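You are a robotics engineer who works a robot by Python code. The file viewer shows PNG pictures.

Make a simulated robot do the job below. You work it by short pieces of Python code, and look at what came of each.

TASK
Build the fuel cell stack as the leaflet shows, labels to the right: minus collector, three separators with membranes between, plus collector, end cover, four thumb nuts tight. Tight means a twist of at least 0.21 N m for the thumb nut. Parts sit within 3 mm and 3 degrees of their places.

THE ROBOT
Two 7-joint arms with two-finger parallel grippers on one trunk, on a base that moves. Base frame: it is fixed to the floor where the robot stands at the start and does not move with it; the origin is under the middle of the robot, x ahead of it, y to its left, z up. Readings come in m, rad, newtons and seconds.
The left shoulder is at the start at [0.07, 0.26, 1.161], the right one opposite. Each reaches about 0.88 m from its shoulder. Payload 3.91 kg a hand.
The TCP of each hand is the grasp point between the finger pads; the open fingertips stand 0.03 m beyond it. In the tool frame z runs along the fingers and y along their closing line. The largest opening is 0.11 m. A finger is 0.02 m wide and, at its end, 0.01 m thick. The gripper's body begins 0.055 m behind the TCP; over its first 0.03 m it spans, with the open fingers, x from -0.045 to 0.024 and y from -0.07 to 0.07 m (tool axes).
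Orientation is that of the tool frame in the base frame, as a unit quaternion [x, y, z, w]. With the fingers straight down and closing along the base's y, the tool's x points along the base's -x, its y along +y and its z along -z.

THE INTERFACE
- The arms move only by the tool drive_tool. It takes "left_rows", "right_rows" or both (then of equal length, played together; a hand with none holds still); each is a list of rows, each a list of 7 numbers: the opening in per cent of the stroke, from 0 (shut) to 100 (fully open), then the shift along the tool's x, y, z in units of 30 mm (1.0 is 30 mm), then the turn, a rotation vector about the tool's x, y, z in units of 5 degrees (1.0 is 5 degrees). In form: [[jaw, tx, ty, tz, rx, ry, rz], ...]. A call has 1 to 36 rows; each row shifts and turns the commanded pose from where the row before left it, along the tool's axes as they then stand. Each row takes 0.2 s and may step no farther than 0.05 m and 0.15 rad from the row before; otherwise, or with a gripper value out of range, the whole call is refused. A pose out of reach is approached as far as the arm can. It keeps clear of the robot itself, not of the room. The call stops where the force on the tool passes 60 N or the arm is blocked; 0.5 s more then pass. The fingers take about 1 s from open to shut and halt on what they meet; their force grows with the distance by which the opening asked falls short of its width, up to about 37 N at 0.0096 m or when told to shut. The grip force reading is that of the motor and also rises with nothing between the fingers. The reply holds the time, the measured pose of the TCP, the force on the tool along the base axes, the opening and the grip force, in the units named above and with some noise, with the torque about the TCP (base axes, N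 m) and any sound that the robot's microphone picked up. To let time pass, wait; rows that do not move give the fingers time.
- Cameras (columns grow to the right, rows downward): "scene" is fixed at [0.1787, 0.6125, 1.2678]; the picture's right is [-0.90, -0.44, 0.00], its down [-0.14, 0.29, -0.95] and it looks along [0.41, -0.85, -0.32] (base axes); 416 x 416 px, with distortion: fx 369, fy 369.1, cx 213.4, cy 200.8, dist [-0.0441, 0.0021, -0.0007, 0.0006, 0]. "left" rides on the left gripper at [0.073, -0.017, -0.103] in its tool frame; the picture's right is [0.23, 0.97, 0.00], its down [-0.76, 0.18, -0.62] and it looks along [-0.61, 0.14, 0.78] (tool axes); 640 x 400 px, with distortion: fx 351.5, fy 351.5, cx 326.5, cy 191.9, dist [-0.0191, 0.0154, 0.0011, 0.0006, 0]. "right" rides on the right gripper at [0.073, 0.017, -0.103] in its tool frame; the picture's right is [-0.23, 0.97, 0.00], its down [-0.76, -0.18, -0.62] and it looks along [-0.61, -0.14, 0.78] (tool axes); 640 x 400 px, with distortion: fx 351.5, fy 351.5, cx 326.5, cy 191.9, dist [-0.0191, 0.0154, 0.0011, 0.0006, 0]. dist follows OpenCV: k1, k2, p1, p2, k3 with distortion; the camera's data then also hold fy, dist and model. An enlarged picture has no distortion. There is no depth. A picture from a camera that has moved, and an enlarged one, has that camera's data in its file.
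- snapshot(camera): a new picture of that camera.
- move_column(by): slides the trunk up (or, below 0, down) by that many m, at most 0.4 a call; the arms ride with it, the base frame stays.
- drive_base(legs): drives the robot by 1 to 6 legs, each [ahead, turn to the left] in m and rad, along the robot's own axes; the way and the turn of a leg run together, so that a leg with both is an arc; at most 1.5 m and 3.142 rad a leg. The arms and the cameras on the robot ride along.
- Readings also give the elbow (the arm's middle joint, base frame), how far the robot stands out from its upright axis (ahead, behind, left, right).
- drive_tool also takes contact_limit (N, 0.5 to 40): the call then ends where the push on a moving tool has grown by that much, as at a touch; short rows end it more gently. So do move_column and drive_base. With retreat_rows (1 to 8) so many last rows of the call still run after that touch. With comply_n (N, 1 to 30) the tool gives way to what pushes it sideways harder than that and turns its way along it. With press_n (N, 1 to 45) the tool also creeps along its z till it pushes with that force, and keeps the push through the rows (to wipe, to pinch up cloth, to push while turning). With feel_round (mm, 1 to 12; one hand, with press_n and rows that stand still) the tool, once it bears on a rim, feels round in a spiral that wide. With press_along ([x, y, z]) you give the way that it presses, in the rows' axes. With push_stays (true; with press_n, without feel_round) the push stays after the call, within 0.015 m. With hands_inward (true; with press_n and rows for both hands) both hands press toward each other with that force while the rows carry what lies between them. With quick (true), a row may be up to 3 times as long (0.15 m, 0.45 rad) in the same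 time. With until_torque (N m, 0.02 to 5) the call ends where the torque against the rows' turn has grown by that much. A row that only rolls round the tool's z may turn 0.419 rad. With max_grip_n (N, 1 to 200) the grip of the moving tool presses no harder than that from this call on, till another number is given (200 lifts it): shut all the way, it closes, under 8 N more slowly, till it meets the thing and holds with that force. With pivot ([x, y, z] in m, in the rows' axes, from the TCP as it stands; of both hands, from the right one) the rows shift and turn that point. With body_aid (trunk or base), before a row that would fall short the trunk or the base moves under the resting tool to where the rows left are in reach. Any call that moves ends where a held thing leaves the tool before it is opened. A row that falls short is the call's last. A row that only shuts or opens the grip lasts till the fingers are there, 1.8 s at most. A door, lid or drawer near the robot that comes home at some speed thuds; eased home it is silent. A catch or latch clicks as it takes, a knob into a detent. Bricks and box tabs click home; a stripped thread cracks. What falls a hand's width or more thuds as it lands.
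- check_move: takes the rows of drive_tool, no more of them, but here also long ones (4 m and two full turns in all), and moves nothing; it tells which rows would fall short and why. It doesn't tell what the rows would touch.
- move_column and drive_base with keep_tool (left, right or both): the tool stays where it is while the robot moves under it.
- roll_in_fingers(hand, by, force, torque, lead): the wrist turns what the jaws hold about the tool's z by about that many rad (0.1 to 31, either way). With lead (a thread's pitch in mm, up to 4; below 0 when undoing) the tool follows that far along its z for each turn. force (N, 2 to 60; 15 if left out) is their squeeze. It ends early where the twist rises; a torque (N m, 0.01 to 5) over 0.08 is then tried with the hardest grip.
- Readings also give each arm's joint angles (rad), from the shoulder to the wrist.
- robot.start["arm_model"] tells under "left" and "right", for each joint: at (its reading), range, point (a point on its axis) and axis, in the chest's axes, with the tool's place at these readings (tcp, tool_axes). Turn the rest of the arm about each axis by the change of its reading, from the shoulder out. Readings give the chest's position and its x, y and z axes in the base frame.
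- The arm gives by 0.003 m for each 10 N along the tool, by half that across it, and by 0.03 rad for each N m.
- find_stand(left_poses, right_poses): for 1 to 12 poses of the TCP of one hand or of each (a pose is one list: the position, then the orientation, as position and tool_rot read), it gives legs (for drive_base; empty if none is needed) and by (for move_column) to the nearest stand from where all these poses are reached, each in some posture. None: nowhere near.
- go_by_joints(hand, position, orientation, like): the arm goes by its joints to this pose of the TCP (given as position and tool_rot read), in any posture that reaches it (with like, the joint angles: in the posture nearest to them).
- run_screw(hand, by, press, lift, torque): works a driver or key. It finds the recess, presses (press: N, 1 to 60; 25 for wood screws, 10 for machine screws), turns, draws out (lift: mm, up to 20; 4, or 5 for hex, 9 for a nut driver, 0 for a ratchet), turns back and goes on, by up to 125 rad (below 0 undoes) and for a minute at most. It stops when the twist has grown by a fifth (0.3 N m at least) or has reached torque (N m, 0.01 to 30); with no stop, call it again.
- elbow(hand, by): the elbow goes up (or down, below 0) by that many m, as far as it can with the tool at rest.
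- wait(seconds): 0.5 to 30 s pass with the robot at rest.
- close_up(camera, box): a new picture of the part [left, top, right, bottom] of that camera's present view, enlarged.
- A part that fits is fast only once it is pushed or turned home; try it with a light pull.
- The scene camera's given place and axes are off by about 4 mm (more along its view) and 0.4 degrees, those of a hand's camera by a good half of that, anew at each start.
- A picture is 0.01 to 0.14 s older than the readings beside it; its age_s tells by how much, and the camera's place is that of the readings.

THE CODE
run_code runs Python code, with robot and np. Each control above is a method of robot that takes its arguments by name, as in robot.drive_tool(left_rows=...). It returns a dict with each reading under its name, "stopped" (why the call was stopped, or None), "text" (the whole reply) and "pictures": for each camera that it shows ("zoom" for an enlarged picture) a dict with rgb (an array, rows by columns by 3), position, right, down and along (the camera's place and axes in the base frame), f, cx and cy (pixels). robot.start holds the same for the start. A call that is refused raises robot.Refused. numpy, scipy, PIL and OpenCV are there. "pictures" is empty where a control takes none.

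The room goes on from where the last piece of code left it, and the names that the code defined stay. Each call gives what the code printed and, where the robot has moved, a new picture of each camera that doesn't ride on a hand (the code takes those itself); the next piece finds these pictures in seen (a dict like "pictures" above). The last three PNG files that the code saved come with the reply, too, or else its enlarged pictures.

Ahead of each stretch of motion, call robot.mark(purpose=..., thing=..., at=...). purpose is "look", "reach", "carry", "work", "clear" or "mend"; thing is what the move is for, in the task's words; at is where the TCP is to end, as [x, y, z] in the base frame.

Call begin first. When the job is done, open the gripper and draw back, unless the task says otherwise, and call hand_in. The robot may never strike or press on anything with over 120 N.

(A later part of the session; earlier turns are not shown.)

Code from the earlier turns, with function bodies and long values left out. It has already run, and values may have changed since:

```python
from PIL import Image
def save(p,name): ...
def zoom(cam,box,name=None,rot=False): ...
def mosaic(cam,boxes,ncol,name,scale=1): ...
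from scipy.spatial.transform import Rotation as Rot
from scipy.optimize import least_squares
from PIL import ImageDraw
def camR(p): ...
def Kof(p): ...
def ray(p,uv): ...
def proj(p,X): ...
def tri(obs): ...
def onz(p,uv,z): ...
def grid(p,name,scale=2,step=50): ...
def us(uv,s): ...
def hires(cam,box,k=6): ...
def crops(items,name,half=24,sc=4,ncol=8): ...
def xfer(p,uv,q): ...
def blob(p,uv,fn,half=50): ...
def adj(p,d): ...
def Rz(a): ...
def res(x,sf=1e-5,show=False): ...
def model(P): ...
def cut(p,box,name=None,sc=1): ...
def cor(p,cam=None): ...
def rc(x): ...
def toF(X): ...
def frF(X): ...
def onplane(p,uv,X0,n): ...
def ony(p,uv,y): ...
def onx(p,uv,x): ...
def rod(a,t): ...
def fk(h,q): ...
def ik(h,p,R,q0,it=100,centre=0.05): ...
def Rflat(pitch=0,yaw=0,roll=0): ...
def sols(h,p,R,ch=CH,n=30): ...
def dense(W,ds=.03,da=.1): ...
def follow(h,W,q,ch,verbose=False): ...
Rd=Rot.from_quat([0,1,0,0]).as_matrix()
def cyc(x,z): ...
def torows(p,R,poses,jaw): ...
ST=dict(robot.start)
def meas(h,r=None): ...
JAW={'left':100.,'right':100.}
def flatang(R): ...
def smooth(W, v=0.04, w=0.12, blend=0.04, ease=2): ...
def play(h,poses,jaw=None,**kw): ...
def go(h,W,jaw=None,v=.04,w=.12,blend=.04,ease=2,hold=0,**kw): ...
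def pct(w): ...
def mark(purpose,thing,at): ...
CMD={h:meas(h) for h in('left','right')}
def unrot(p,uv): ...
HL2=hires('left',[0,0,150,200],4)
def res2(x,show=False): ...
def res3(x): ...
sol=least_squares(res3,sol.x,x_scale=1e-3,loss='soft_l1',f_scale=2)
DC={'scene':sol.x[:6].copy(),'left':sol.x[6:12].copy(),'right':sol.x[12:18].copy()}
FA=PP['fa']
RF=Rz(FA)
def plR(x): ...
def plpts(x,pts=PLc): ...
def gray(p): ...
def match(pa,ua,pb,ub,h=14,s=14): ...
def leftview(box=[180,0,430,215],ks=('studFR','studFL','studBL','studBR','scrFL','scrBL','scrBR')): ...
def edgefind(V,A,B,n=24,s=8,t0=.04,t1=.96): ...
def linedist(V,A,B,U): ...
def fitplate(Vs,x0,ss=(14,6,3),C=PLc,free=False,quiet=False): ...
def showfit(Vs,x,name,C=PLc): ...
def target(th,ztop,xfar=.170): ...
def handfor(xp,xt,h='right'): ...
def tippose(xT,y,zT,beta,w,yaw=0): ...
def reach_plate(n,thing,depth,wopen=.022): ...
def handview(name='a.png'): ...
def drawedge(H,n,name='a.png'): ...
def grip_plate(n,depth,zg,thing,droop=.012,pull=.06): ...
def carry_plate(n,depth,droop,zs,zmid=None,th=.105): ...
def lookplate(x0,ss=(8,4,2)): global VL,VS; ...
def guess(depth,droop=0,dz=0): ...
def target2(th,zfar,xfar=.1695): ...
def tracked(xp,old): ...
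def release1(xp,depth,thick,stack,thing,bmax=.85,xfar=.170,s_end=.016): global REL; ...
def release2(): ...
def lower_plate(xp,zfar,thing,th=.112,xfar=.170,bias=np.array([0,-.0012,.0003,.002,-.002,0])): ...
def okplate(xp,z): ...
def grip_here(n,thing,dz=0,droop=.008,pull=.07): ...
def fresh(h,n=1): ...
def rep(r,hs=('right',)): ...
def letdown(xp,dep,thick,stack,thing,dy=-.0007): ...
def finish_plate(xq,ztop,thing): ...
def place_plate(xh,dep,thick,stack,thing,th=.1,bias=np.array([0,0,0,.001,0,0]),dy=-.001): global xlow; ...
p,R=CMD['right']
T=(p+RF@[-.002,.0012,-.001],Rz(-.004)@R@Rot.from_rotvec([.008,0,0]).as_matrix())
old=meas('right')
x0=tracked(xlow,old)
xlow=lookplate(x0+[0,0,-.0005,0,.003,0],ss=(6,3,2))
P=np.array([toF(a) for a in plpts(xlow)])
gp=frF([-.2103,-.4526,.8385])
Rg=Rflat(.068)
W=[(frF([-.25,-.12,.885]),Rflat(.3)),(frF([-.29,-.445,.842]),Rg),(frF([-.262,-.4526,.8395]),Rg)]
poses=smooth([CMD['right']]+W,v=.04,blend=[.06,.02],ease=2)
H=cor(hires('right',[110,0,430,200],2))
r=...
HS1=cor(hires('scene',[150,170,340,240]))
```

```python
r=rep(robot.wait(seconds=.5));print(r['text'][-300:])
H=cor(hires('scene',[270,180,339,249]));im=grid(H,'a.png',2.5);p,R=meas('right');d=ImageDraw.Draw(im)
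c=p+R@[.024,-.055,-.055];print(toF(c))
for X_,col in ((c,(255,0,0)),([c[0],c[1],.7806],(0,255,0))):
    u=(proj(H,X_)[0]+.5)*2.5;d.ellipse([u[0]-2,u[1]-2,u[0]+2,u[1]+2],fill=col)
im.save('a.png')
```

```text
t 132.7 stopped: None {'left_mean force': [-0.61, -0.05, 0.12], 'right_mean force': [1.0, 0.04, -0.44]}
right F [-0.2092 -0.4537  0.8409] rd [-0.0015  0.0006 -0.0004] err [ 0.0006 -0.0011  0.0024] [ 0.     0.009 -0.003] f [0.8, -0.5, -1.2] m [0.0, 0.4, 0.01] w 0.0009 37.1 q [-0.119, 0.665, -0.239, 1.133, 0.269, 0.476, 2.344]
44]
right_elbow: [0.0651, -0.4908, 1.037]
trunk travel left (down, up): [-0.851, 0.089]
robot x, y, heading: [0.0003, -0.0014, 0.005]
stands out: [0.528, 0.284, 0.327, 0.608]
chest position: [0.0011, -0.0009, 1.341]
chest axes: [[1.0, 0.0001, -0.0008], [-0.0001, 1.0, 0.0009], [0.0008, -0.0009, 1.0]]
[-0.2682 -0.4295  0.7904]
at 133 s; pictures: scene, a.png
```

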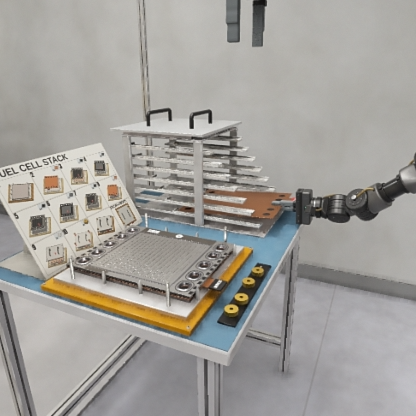

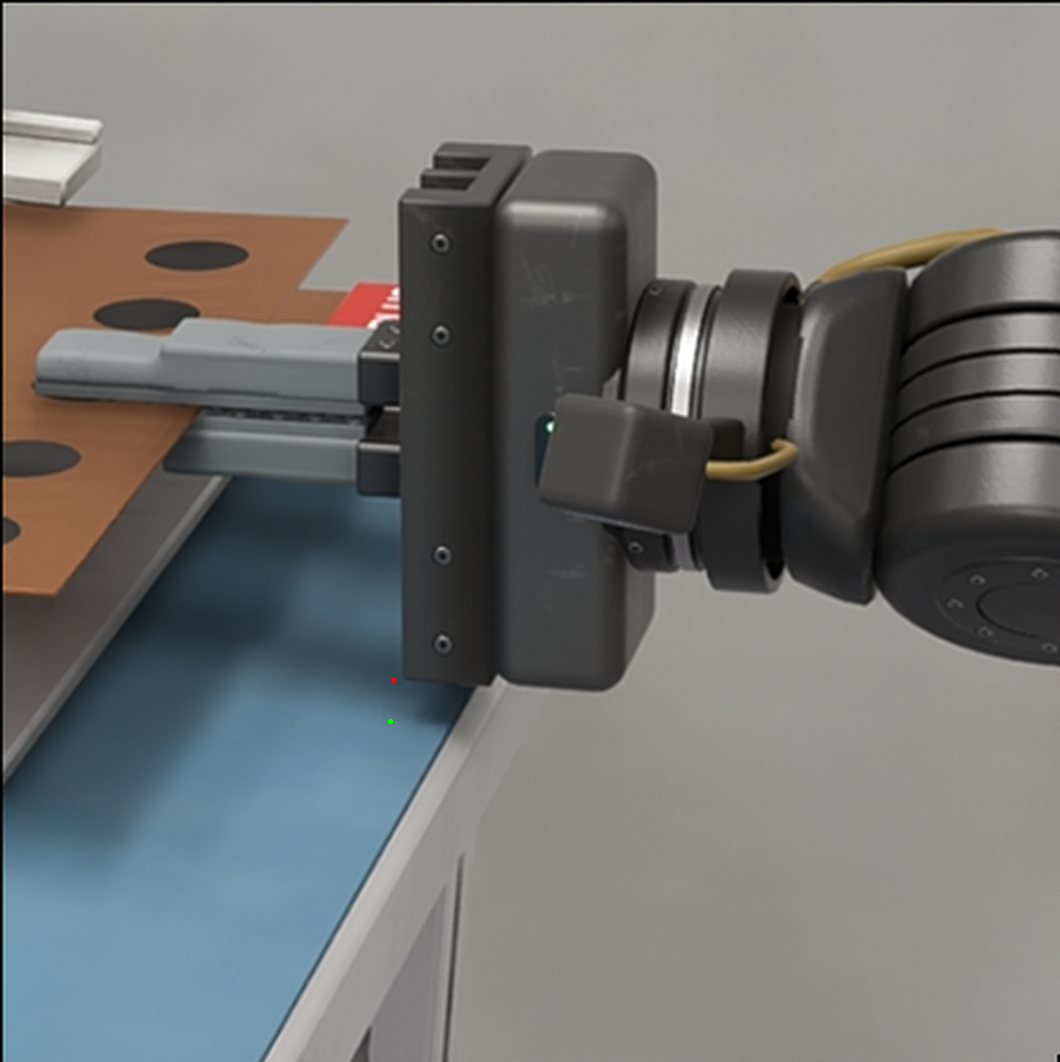

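```python
mark('carry','plus collector',frF([-.16,0.005,.865]))
CMD['right']=meas('right')
r=go('right',[(frF([-.238,-.4535,.840]),Rflat(.068,-.003)),(frF([-.29,-.4535,.832]),Rflat(.010,-.003))],v=.02,ease=1,blend=.01,hold=2);print(flatang(meas('right')[1]))
HS1=cor(hires('scene',[170,170,380,240]));grid(HS1,'b.png',1.3)
```

```text
t 134.8 stopped: None {'left_mean force': [-0.21, -0.18, 0.21], 'right_mean force': [0.0, 0.09, -2.39], "right joints allow a turn about the tool's z of": [1.92, -6.109]}
right F [-0.2891 -0.453   0.8296] rd [-0.0004  0.0004 -0.0005] err [ 0.0009  0.0006 -0.0024] [0.003 0.024 0.003] f [0.6, 0.7, -2.3] m [0.01, 1.13, 0.01] w 0.0009 37.0 q [-0.298, 0.646, -0.19, 1.171, 0.386, 0.609, 2.377]
[-0.0001  0.0344  0.0034]
at 135 s; pictures: scene, b.png
```

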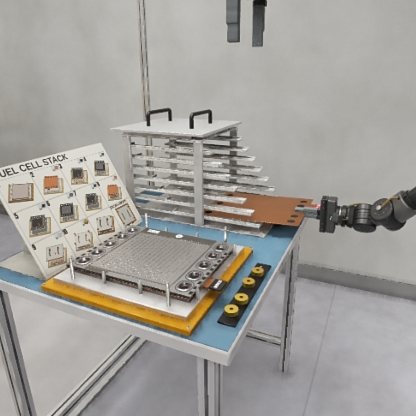

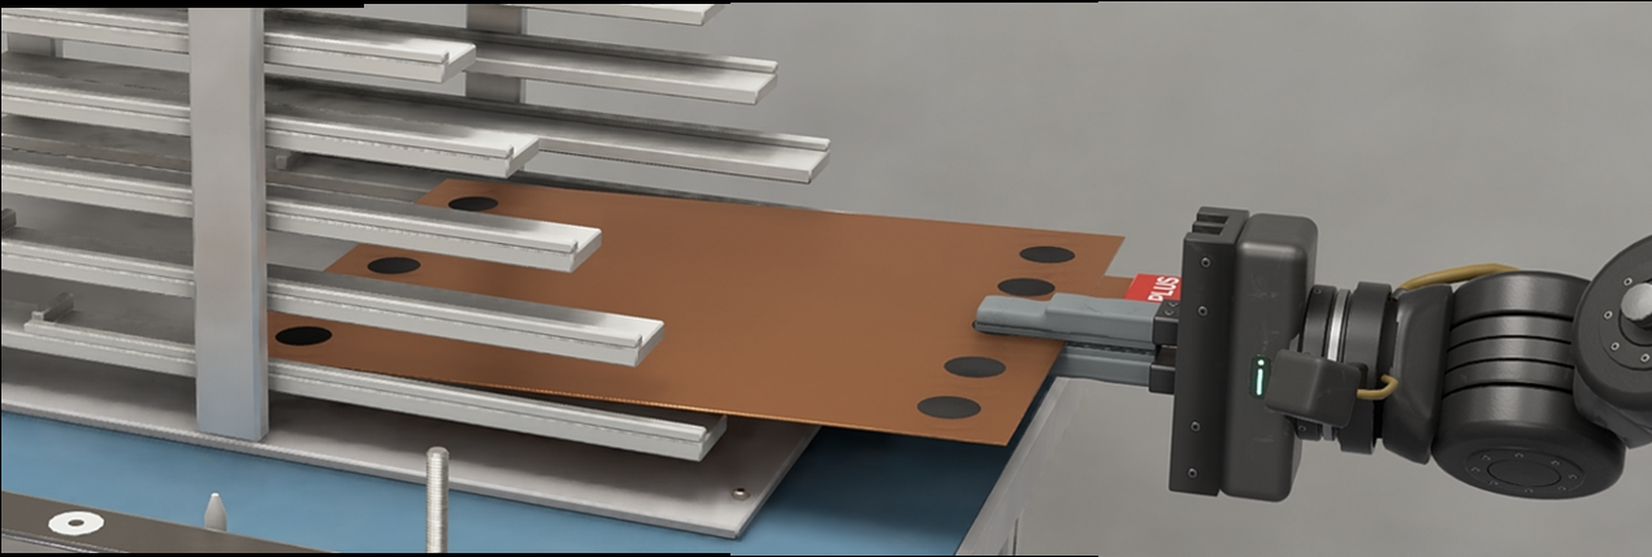

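```python
CMD['right']=meas('right');Rc=Rflat(.004)
W=[(frF([-.33,-.453,.830]),Rc),(frF([-.538,-.453,.831]),Rflat(-.002)),(frF([-.53,-.13,.92]),Rflat(-.015)),(frF([-.215,0.005,.907]),Rflat(.04)),(frF([-.163,0.005,.888]),Rflat(.088))]
poses=smooth([CMD['right']]+W,v=.036,blend=[.01,.03,.07,.03])
t=robot.check_move(right_rows=torows(*CMD['right'],poses,0))['text'];print(len(poses),t);assert t.startswith('every')
r=play('right',poses+[poses[-1]])
x0=guess(.041,.01)+[0,-.004,0,.003,0,0];print(x0)
xp=lookplate(x0,ss=(12,5,2))
```

```text
30 every row is in reach
t 141.8 stopped: None {"right joints allow a turn about the tool's z of": [0.698, -5.061]}
right F [-0.1675  0.0054  0.8887] rd [-0.0006  0.0009  0.001 ] err [-0.0045  0.0002  0.0007] [-0.004 -0.026  0.005] f [0.2, 0.6, -7.0] m [0.06, 1.15, 0.04] w 0.0009 36.7 q [-0.091, -0.068, -0.543, 1.517, 0.501, 0.075, 1.52]
[-0.0088  0.0021  0.8788  0.0078  0.0721 -0.0046]
left reg 6 [-0.     -0.0001 -0.0003  0.001  -0.0008 -0.0002] 0.37119941691946684
fit [-0.0069  0.0024  0.8775  0.0061  0.0732 -0.0063  0.      0.    ] [(23, 0.3, 0.5), (23, 0.5, 0.5), (24, 0.4, 0.4), (24, 0.2, 0.2), (19, -0.3, 0.4), (23, -0.0, 0.1), (24, -0.0, 0.2), (23, 0.3, 0.3)]
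corners FL FR BR BL [array([-0.1773,  0.1363,  0.8891]), array([-0.1755, -0.1337,  0.8908]), array([ 0.1635, -0.1316,  0.8659]), array([0.1618, 0.1384, 0.8642])]
at 142 s; pictures: scene, a.png, b.png, c.png
```

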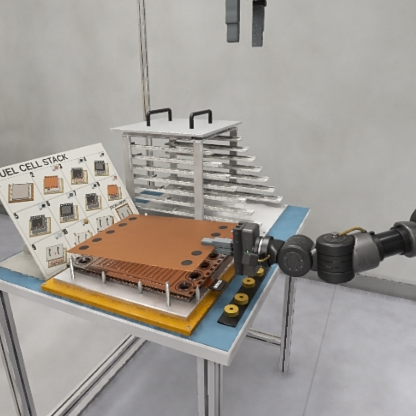

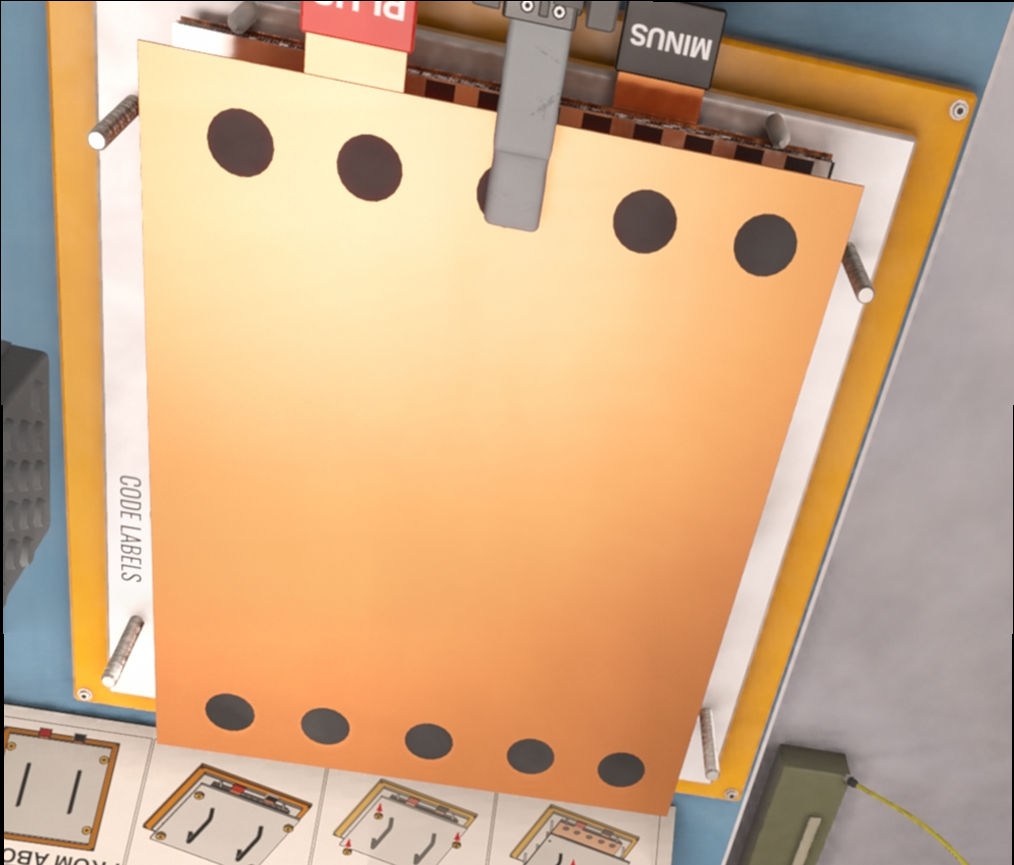

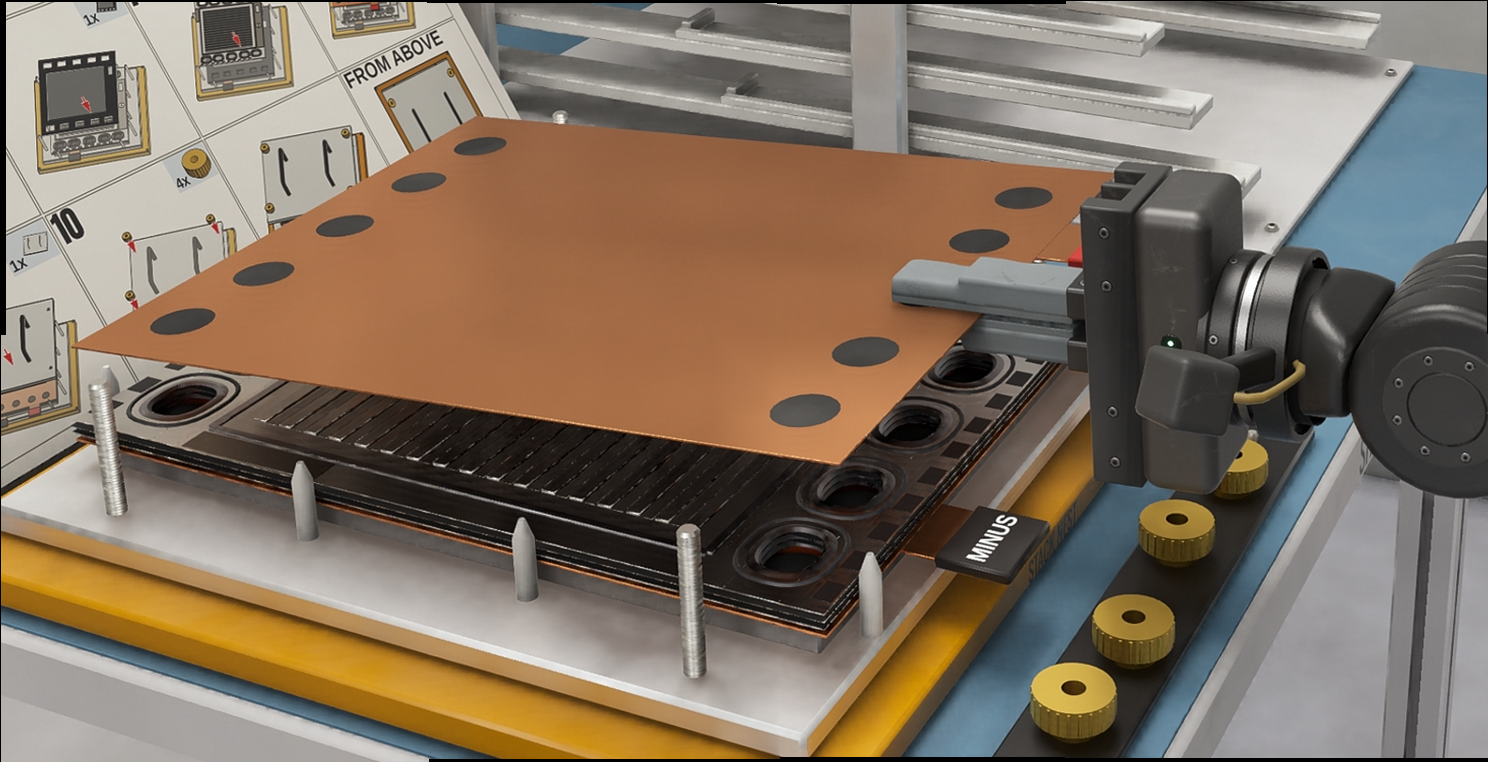

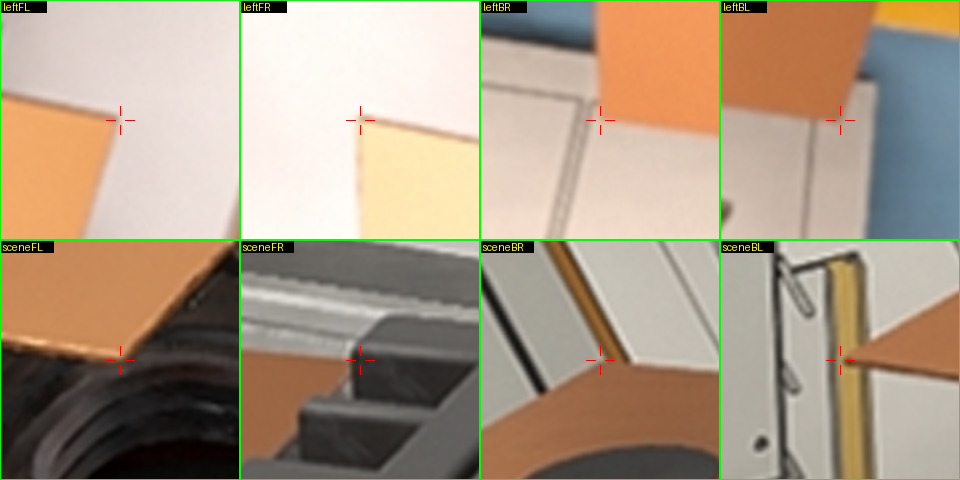

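```python
xq=place_plate(xp,.040,.001,.8284,'plus collector',th=.112,bias=np.array([-.0012,0,0,0,0,0]),dy=-.0008)
ok=finish_plate(xq,.8293,'plus collector');print(ok)
```

```text
body low [-0.2254  0.0041  0.8167]
t 143.4 stopped: None {"right joints allow a turn about the tool's z of": [0.524, -5.236]}
right F [-0.1597  0.0041  0.8651] rd [-0.0002  0.0008  0.0006] err [ 0.0005  0.0001 -0.0002] [-0.003 -0.013 -0.001] f [-0.1, 0.2, -7.6] m [0.07, 1.15, -0.01] w 0.0009 37.2 q [-0.063, -0.089, -0.52, 1.419, 0.492, 0.106, 1.55]
[0.0011 0.     0.8479 0.     0.112  0.    ] [ 0.0006 -0.      0.8497 -0.0009  0.0994 -0.0034]
left reg 7 [-0.     -0.0002 -0.0005  0.0011 -0.0008 -0.0003] 0.3333857623526911
fit [ 0.0011  0.0005  0.8504 -0.0023  0.0967 -0.0027  0.      0.    ] [(23, 0.3, 0.3), (24, 0.2, 0.2), (24, 0.4, 0.4), (24, 0.1, 0.1), (18, -0.2, 0.4), (23, -0.0, 0.2), (23, -0.1, 0.3), (24, 0.1, 0.1)]
corners FL FR BR BL [array([-0.1678,  0.1359,  0.8665]), array([-0.1684, -0.1341,  0.8672]), array([ 0.17  , -0.1349,  0.8344]), array([0.1706, 0.1351, 0.8336])]
E [-0.1697  0.004   0.8655] [ 0.     -0.0001  0.    ] {'y': np.float64(0.003979884595537198), 'zT': 0.8393999999999999, 'w': 0.04, 'b': 0.85, 'stack': 0.8289, 'xT': np.float64(-0.1603521105209094), 'dx': np.float64(-0.0015684349922083785)}
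pitch 0.08824286594306852 0.10345070721010385
t 146.1 stopped: None {"right joints allow a turn about the tool's z of": [0.0, -6.283]}
right F [-0.1669  0.0027  0.8757] rd [-0.001   0.0015  0.0002] err [-0.0017 -0.0014  0.0006] [ 0.     0.005 -0.   ] f [-3.0, 0.9, -3.7] m [0.09, 0.07, -0.03] w 0.0406 2.5 q [0.106, -0.101, -0.609, 1.709, 0.866, -1.054, 1.218]
left reg 7 [-0.0001 -0.0001 -0.0002 -0.0001 -0.0014  0.0011] 0.20981506811040163
fit [ 0.0014 -0.0007  0.8382  0.0002  0.0541 -0.002   0.      0.    ] [(18, 0.7, 0.7), (24, 0.5, 0.5), (17, 1.5, 1.5), (24, 0.2, 0.2), (20, -0.3, 0.5), (21, -0.1, 0.1), (24, -0.1, 0.4), (24, 0.2, 0.3)]
corners FL FR BR BL [array([-0.1684,  0.1343,  0.8471]), array([-0.1683, -0.1357,  0.8477]), array([ 0.1712, -0.1357,  0.8293]), array([0.1712, 0.1343, 0.8288])]
t 148.3 stopped: None {"right joints allow a turn about the tool's z of": [0.175, -6.283]}
right F [-0.1981  0.0039  0.8788] rd [0.0006 0.0003 0.0004] err [-0.0003 -0.0001  0.0012] [ 0.002  0.004 -0.002] f [-0.7, -0.9, -0.1] m [0.0, 0.02, 0.02] w 0.0398 0.0 q [0.031, -0.08, -0.66, 1.803, 0.937, -1.004, 1.173]
left reg 7 [ 0.0001 -0.0002  0.001   0.0017 -0.0017  0.0004] 0.20803037971563754
fit [ 0.001  -0.0008  0.8291 -0.0002 -0.0001 -0.0017  0.      0.    ] [(20, 0.2, 0.2), (24, 0.2, 0.2), (15, 1.5, 1.5), (12, 0.1, 0.1), (21, -0.1, 0.3), (22, -0.1, 0.1), (24, -0.0, 0.2), (19, 0.2, 0.2)]
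corners FL FR BR BL [array([-0.169 ,  0.1342,  0.8288]), array([-0.169 , -0.1358,  0.8293]), array([ 0.171 , -0.1359,  0.8293]), array([0.171 , 0.1341, 0.8289])]
True
at 148 s; pictures: scene, a.png, b.png, c.png
```

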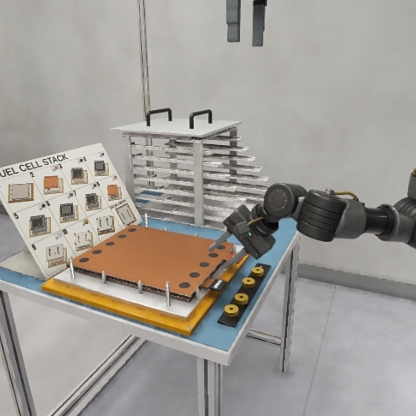

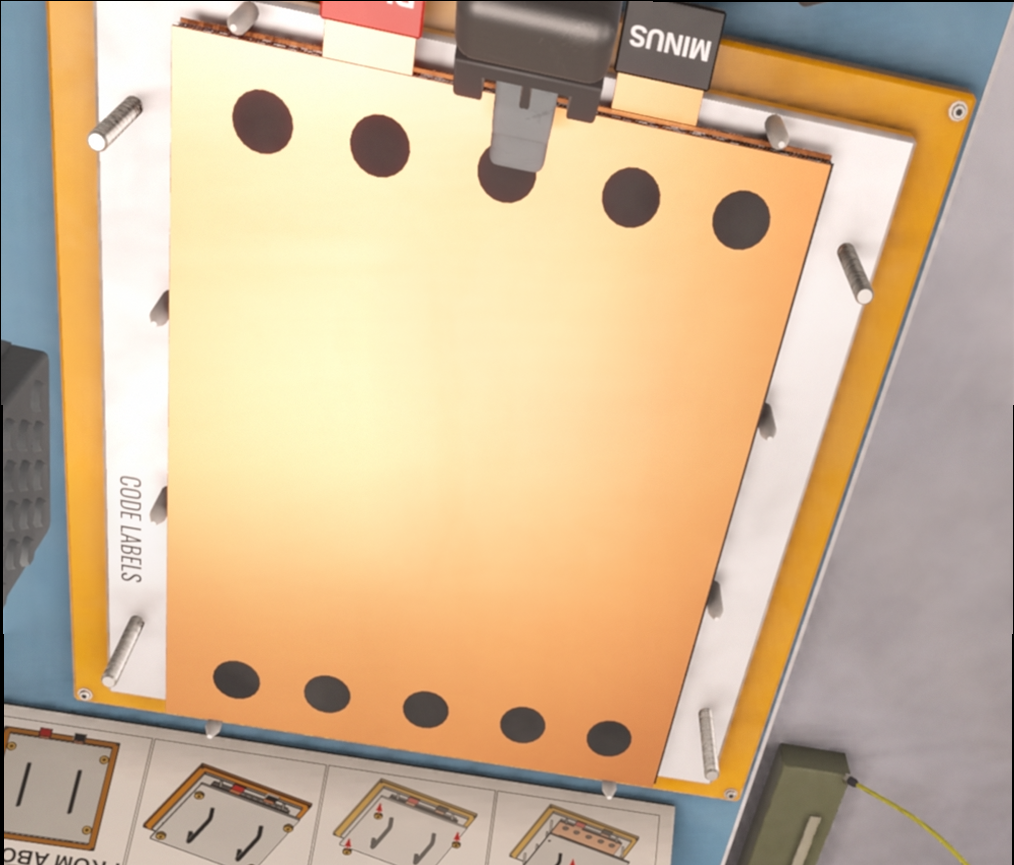

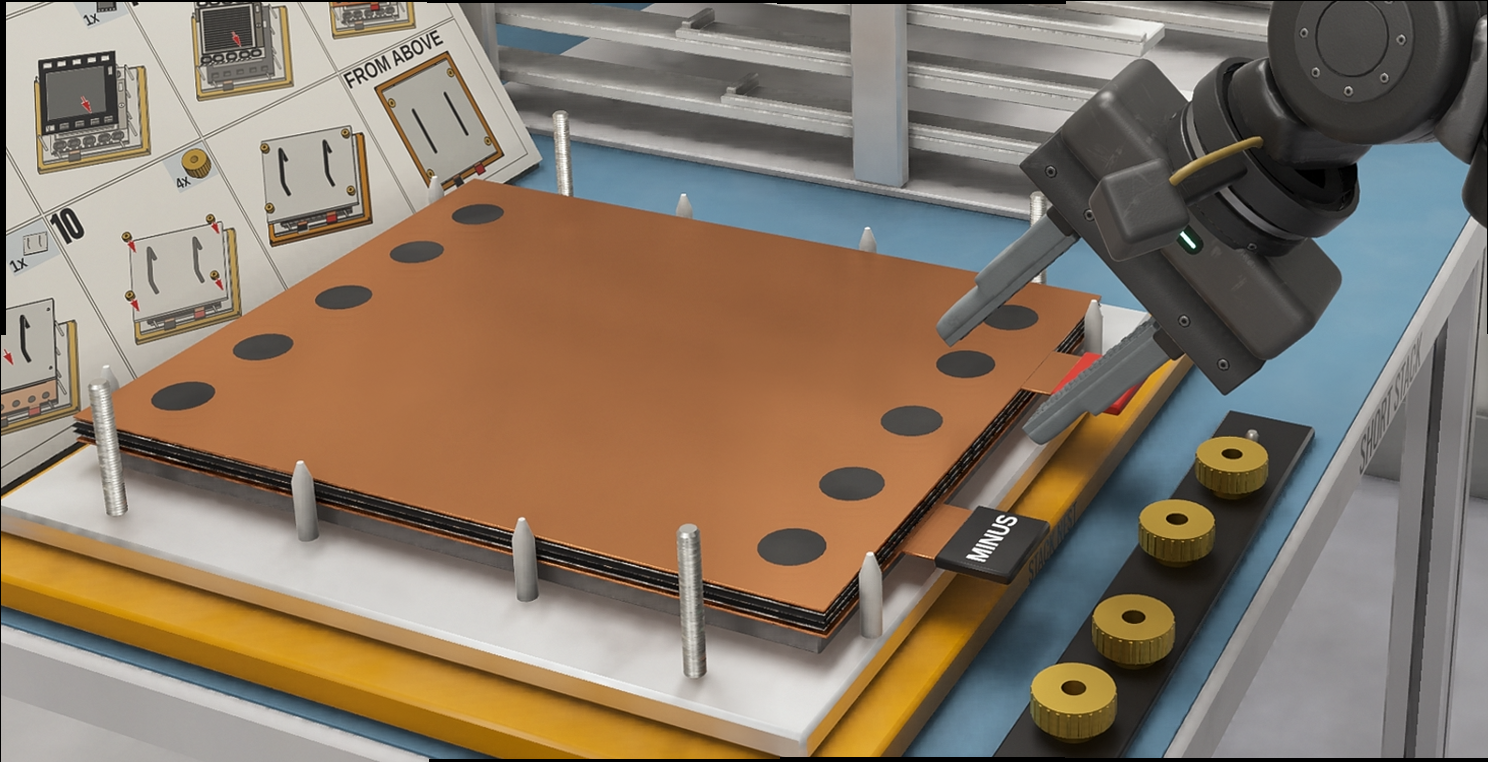

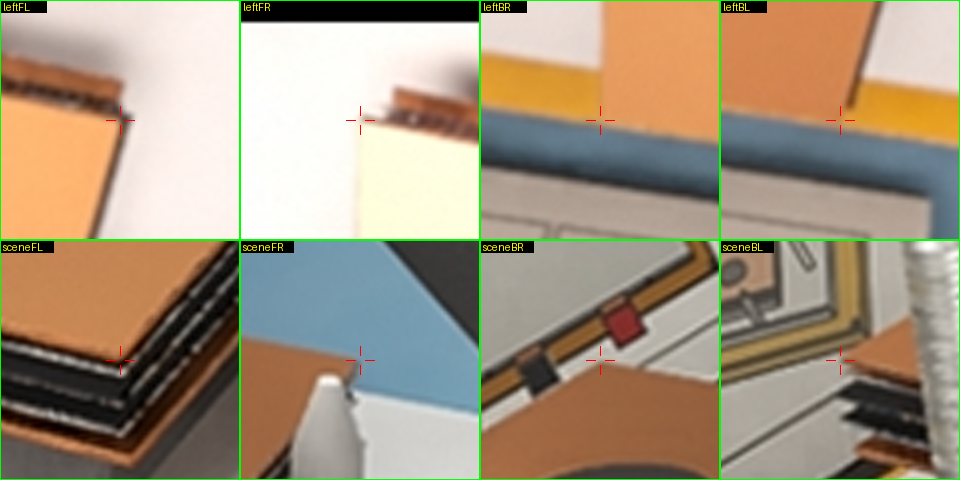

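```python
HCv=cor(hires('scene',[105,90,250,160]));CV=cut(HCv,[0,80,HCv['rgb'].shape[1],340],'a.png',2.2)
HT=cor(hires('scene',[150,208,416,416],2.5));grid(HT,'b.png',1.5)
save(robot.snapshot(camera='right')['pictures']['right'],'c.png')
```

```text
at 148 s; pictures: a.png, b.png, c.png
```

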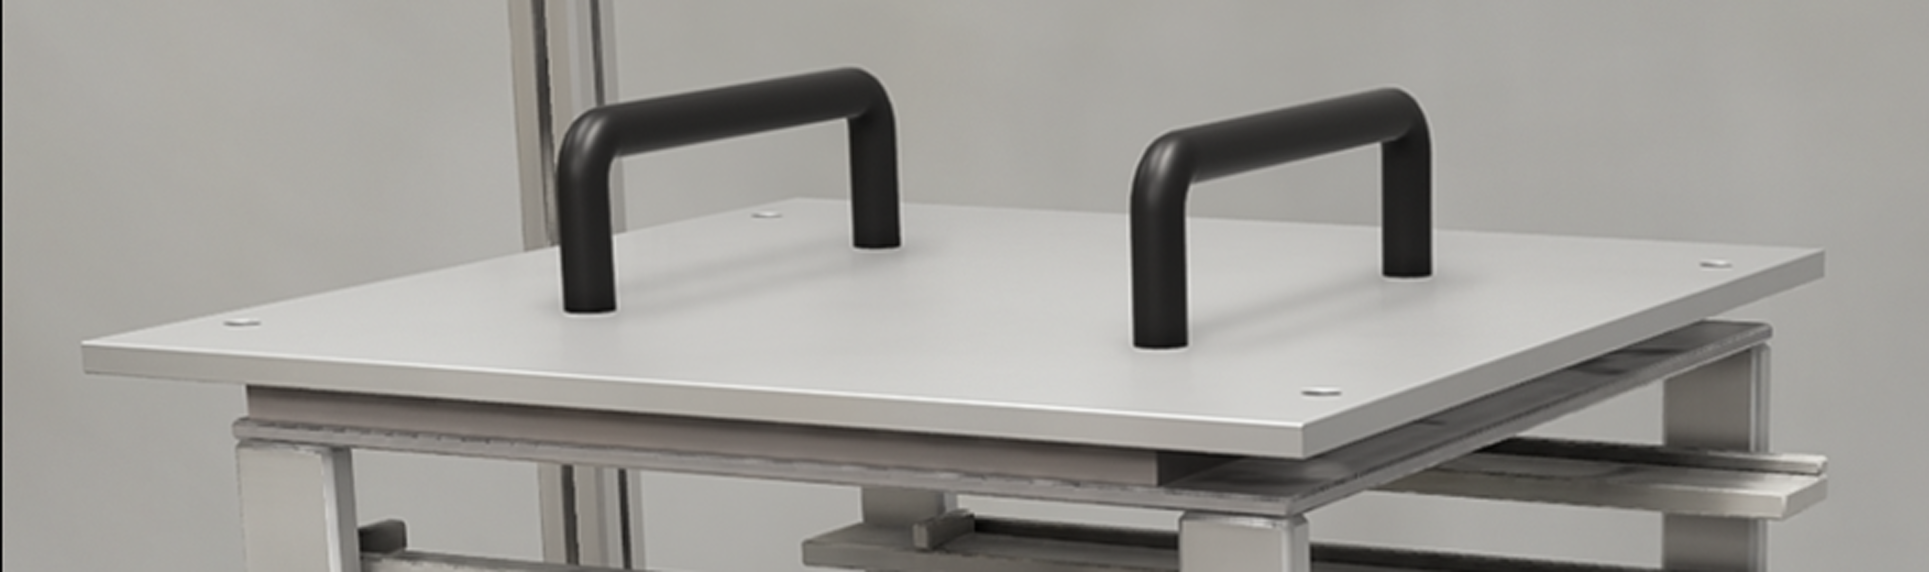

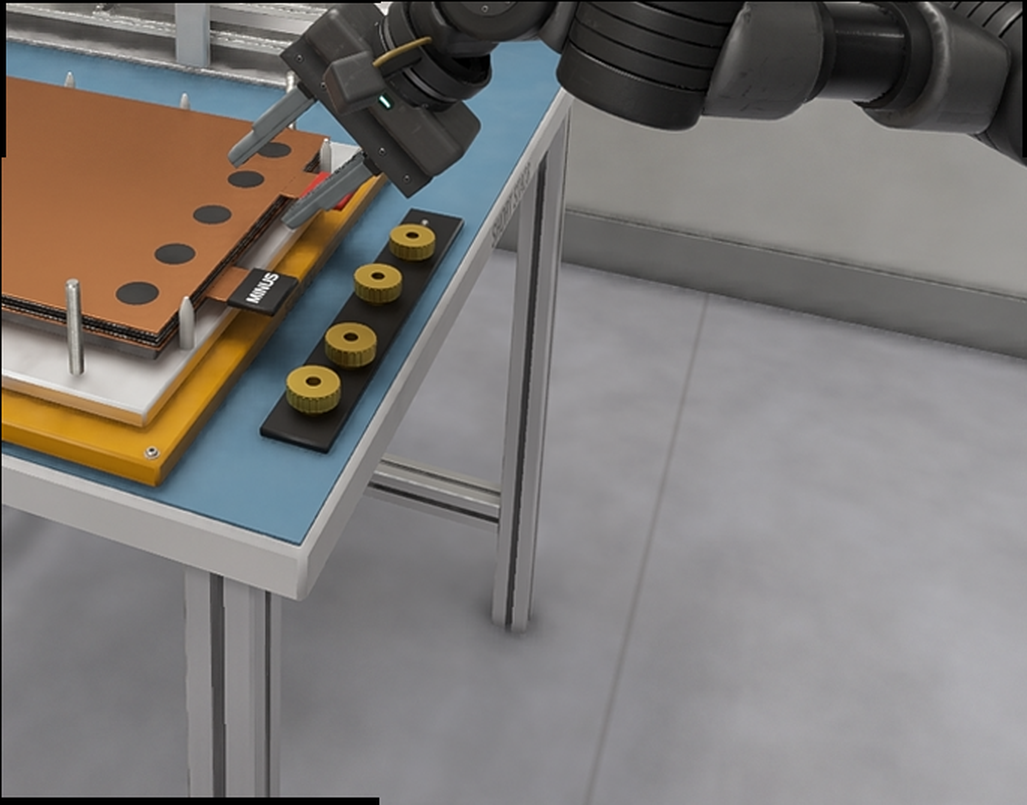

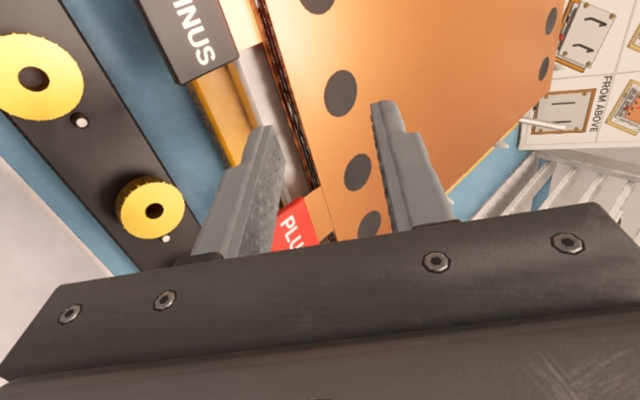

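```python
l2=adj(HL2,DC['left']+sol.x[30:36])
def rc(x):
    c=frF(x[:3]);R=RF@Rz(x[3]);a,b=x[4],x[5]
    X=[c+R@v for v in ([.156,.13,0],[-.156,.13,0],[.156,-.13,0],[-.156,-.13,0],[a,b,0],[-a,b,0],[-a,-b,0],[a,-b,0],[x[6],x[7],0],[x[6],-x[7],0],[-x[6],x[7],0],[-x[6],-x[7],0])]
    return np.r_[(proj(CV,X)-[(242,321),(1321,390),(766,213),(1716,262),(80,341),(1303,423),(1826,249),(796,197),(590,309),(877,245),(1161,345),(1407,273)]).ravel(),2*(proj(l2,[X[1],X[5]])-[(45,714),(186,694)]).ravel()]
s=least_squares(rc,[.18,-.47,1.087,.0,.17,.17,.08,.07]);print(s.x,s.fun.round(1));COV=s.x;cc=COV[:3]
print('thick',ony(CV,(1303,459),cc[1]+COV[5]),'pad',ony(CV,(1157,486),cc[1]+.165),ony(CV,(247,416),cc[1]+.165))
print('handle',onx(CV,(1290,107),cc[0]-COV[6]),onx(CV,(1290,159),cc[0]-COV[6]),onx(CV,(730,86),cc[0]+COV[6]),onx(CV,(730,136),cc[0]+COV[6]))
print('hole dia',np.linalg.norm(onz(CV,(1301,390),cc[2])-onz(CV,(1341,391),cc[2])),np.linalg.norm(onz(l2,(27,710),cc[2])-onz(l2,(63,718),cc[2])),'bar dia',np.linalg.norm(onz(CV,(1134,345),cc[2])-onz(CV,(1188,345),cc[2])))
for u in [(495,625),(527,632)]: print('leg R',onz(HT,us(u,1.5),0))
print('wall',onz(HT,us((708,293),1.5),0),'table FL',onz(HT,us((302,547),1.5),.7806))
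print('leg L',[onplane(HT,us(u,1.5),np.array([0,.08,0]),np.array([0,1.,0])) for u in [(186,600),(262,620)]])
print(ST['left_joint angles'],ST['right_joint angles'],ST['stands out'])
```

```text
[ 0.1743 -0.4652  1.0896  0.0011  0.1725  0.1752  0.0849  0.0751] [ 0.3  0.   1.8  1.3  0.3  0.8  0.1  1.3 -1.  -0.9  0.5  0.3 -0.5 -1.2  0.5 -1.  -0.2  0.1 -0.1 -0.1 -0.2 -0.6 -0.   0.8  0.5  0.4 -0.4  0.7]
thick [ 0.0017 -0.29    1.0815] pad [ 0.0445 -0.3002  1.0709] [ 0.3042 -0.3002  1.0715]
handle [ 0.0893 -0.4668  1.1413] [ 0.0893 -0.4664  1.128 ] [ 0.2592 -0.4647  1.1411] [ 0.2592 -0.4634  1.1277]
hole dia 0.00967202728629281 0.009970183715167037 bar dia 0.013607086901058526
leg R [ 0.4924 -0.6842  0.    ]
leg R [ 0.4555 -0.6903  0.    ]
wall [ 0.3777 -1.5421  0.    ] table FL [0.4013 0.1075 0.7806]
leg L [array([0.482 , 0.08  , 0.6916]), array([0.4358, 0.08  , 0.6972])]
[2.477, -0.225, -1.99, 1.414, -1.045, 0.965, -3.002] [0.031, -0.08, -0.66, 1.803, 0.937, -1.004, 1.173] [0.536, 0.284, 0.328, 0.323]
at 148 s; pictures: none, as the robot has not moved
```

```python
def Rdown(yaw=0): return Rz(FA+yaw)@Rd
def pq(p,R): return [float(a) for a in p]+[float(a) for a in Rot.from_matrix(R).as_quat()]
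def endpose(legs,s=(0,0,0)):
    x,y,a=s
    for d,t in legs:
        if abs(t)<1e-6: x+=d*np.cos(a);y+=d*np.sin(a)
        else: x+=d/t*(np.sin(a+t)-np.sin(a));y-=d/t*(np.cos(a+t)-np.cos(a))
        a+=t
    return np.array([x,y,a])
hF=frF([cc[0]-.085,cc[1],1.1346]);hB=frF([cc[0]+.085,cc[1],1.1346])
def fs(**k):
    r=robot.find_stand(**k);print({a:b for a,b in r.items() if a not in('pictures','text','stopped')},endpose(r['legs']) if r.get('legs') is not None else r['text'])
fs(left_poses=[pq(hB,Rdown(-np.pi/2))],right_poses=[pq(hF,Rdown(-np.pi/2))])
fs(left_poses=[pq(hB,Rdown(-np.pi/2)),pq(frF([0,.085,.892]),Rdown())],right_poses=[pq(hF,Rdown(-np.pi/2)),pq(frF([0,-.085,.892]),Rdown())])
for x in (.85,.9,.95,1.0,1.05,1.1,1.2):
    for y in (0.05,-.3):
        print(x,y,end=' ');fs(left_poses=[pq([x,y+.26,1.2],Rdown())],right_poses=[pq([x,y-.26,1.2],Rdown())])
```

```text
{'legs': None, 'by': None} legs: None
by: None
{'legs': None, 'by': None} legs: None
by: None
0.85 0.05 {'legs': [[0.0, 0.709], [0.6915, 0.0], [0.0, -0.709]], 'by': 0.0} [0.5249 0.4502 0.    ]
0.85 -0.3 {'legs': [[0.0, -0.644], [0.375, 0.0], [0.0, 0.644]], 'by': 0.0} [ 0.2999 -0.2251  0.    ]
0.9 0.05 {'legs': [[0.0, 0.644], [0.75, 0.0], [0.0, -0.644]], 'by': 0.0} [0.5998 0.4503 0.    ]
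0.9 -0.3 {'legs': [[0.0, -0.644], [0.375, 0.0], [0.0, 0.644]], 'by': 0.0} [ 0.2999 -0.2251  0.    ]
0.95 0.05 {'legs': [[0.0, 0.644], [0.75, 0.0], [0.0, -0.906]], 'by': 0.0} [ 0.5998  0.4503 -0.262 ]
0.95 -0.3 {'legs': [[0.0, -0.675], [0.4802, 0.0], [0.0, 0.675]], 'by': 0.0} [ 0.3749 -0.3001  0.    ]
1.0 0.05 {'legs': [[0.0, 0.588], [0.8112, 0.0], [0.0, -0.588]], 'by': 0.0} [0.675 0.45  0.   ]
1.0 -0.3 {'legs': [[0.0, -0.588], [0.5408, 0.0], [0.0, 0.588]], 'by': 0.0} [ 0.45 -0.3   0.  ]
1.05 0.05 {'legs': [[0.0, 0.541], [0.8746, 0.0], [0.0, -0.541]], 'by': 0.0} [0.7497 0.4504 0.    ]
1.05 -0.3 {'legs': [[0.0, -0.588], [0.5408, 0.0], [0.0, 0.588]], 'by': 0.0} [ 0.45 -0.3   0.  ]
1.1 0.05 {'legs': [[0.0, 0.541], [0.8746, 0.0], [0.0, -0.803]], 'by': 0.0} [ 0.7497  0.4504 -0.262 ]
1.1 -0.3 {'legs': [[0.0, -0.588], [0.5408, 0.0], [0.0, 0.588]], 'by': 0.0} [ 0.45 -0.3   0.  ]
1.2 0.05 {'legs': [[0.0, 0.499], [0.9397, 0.0], [0.0, -0.761]], 'by': 0.0} [ 0.8251  0.4497 -0.262 ]
1.2 -0.3 {'legs': None, 'by': None} legs: None
by: None
at 148 s; pictures: scene
```

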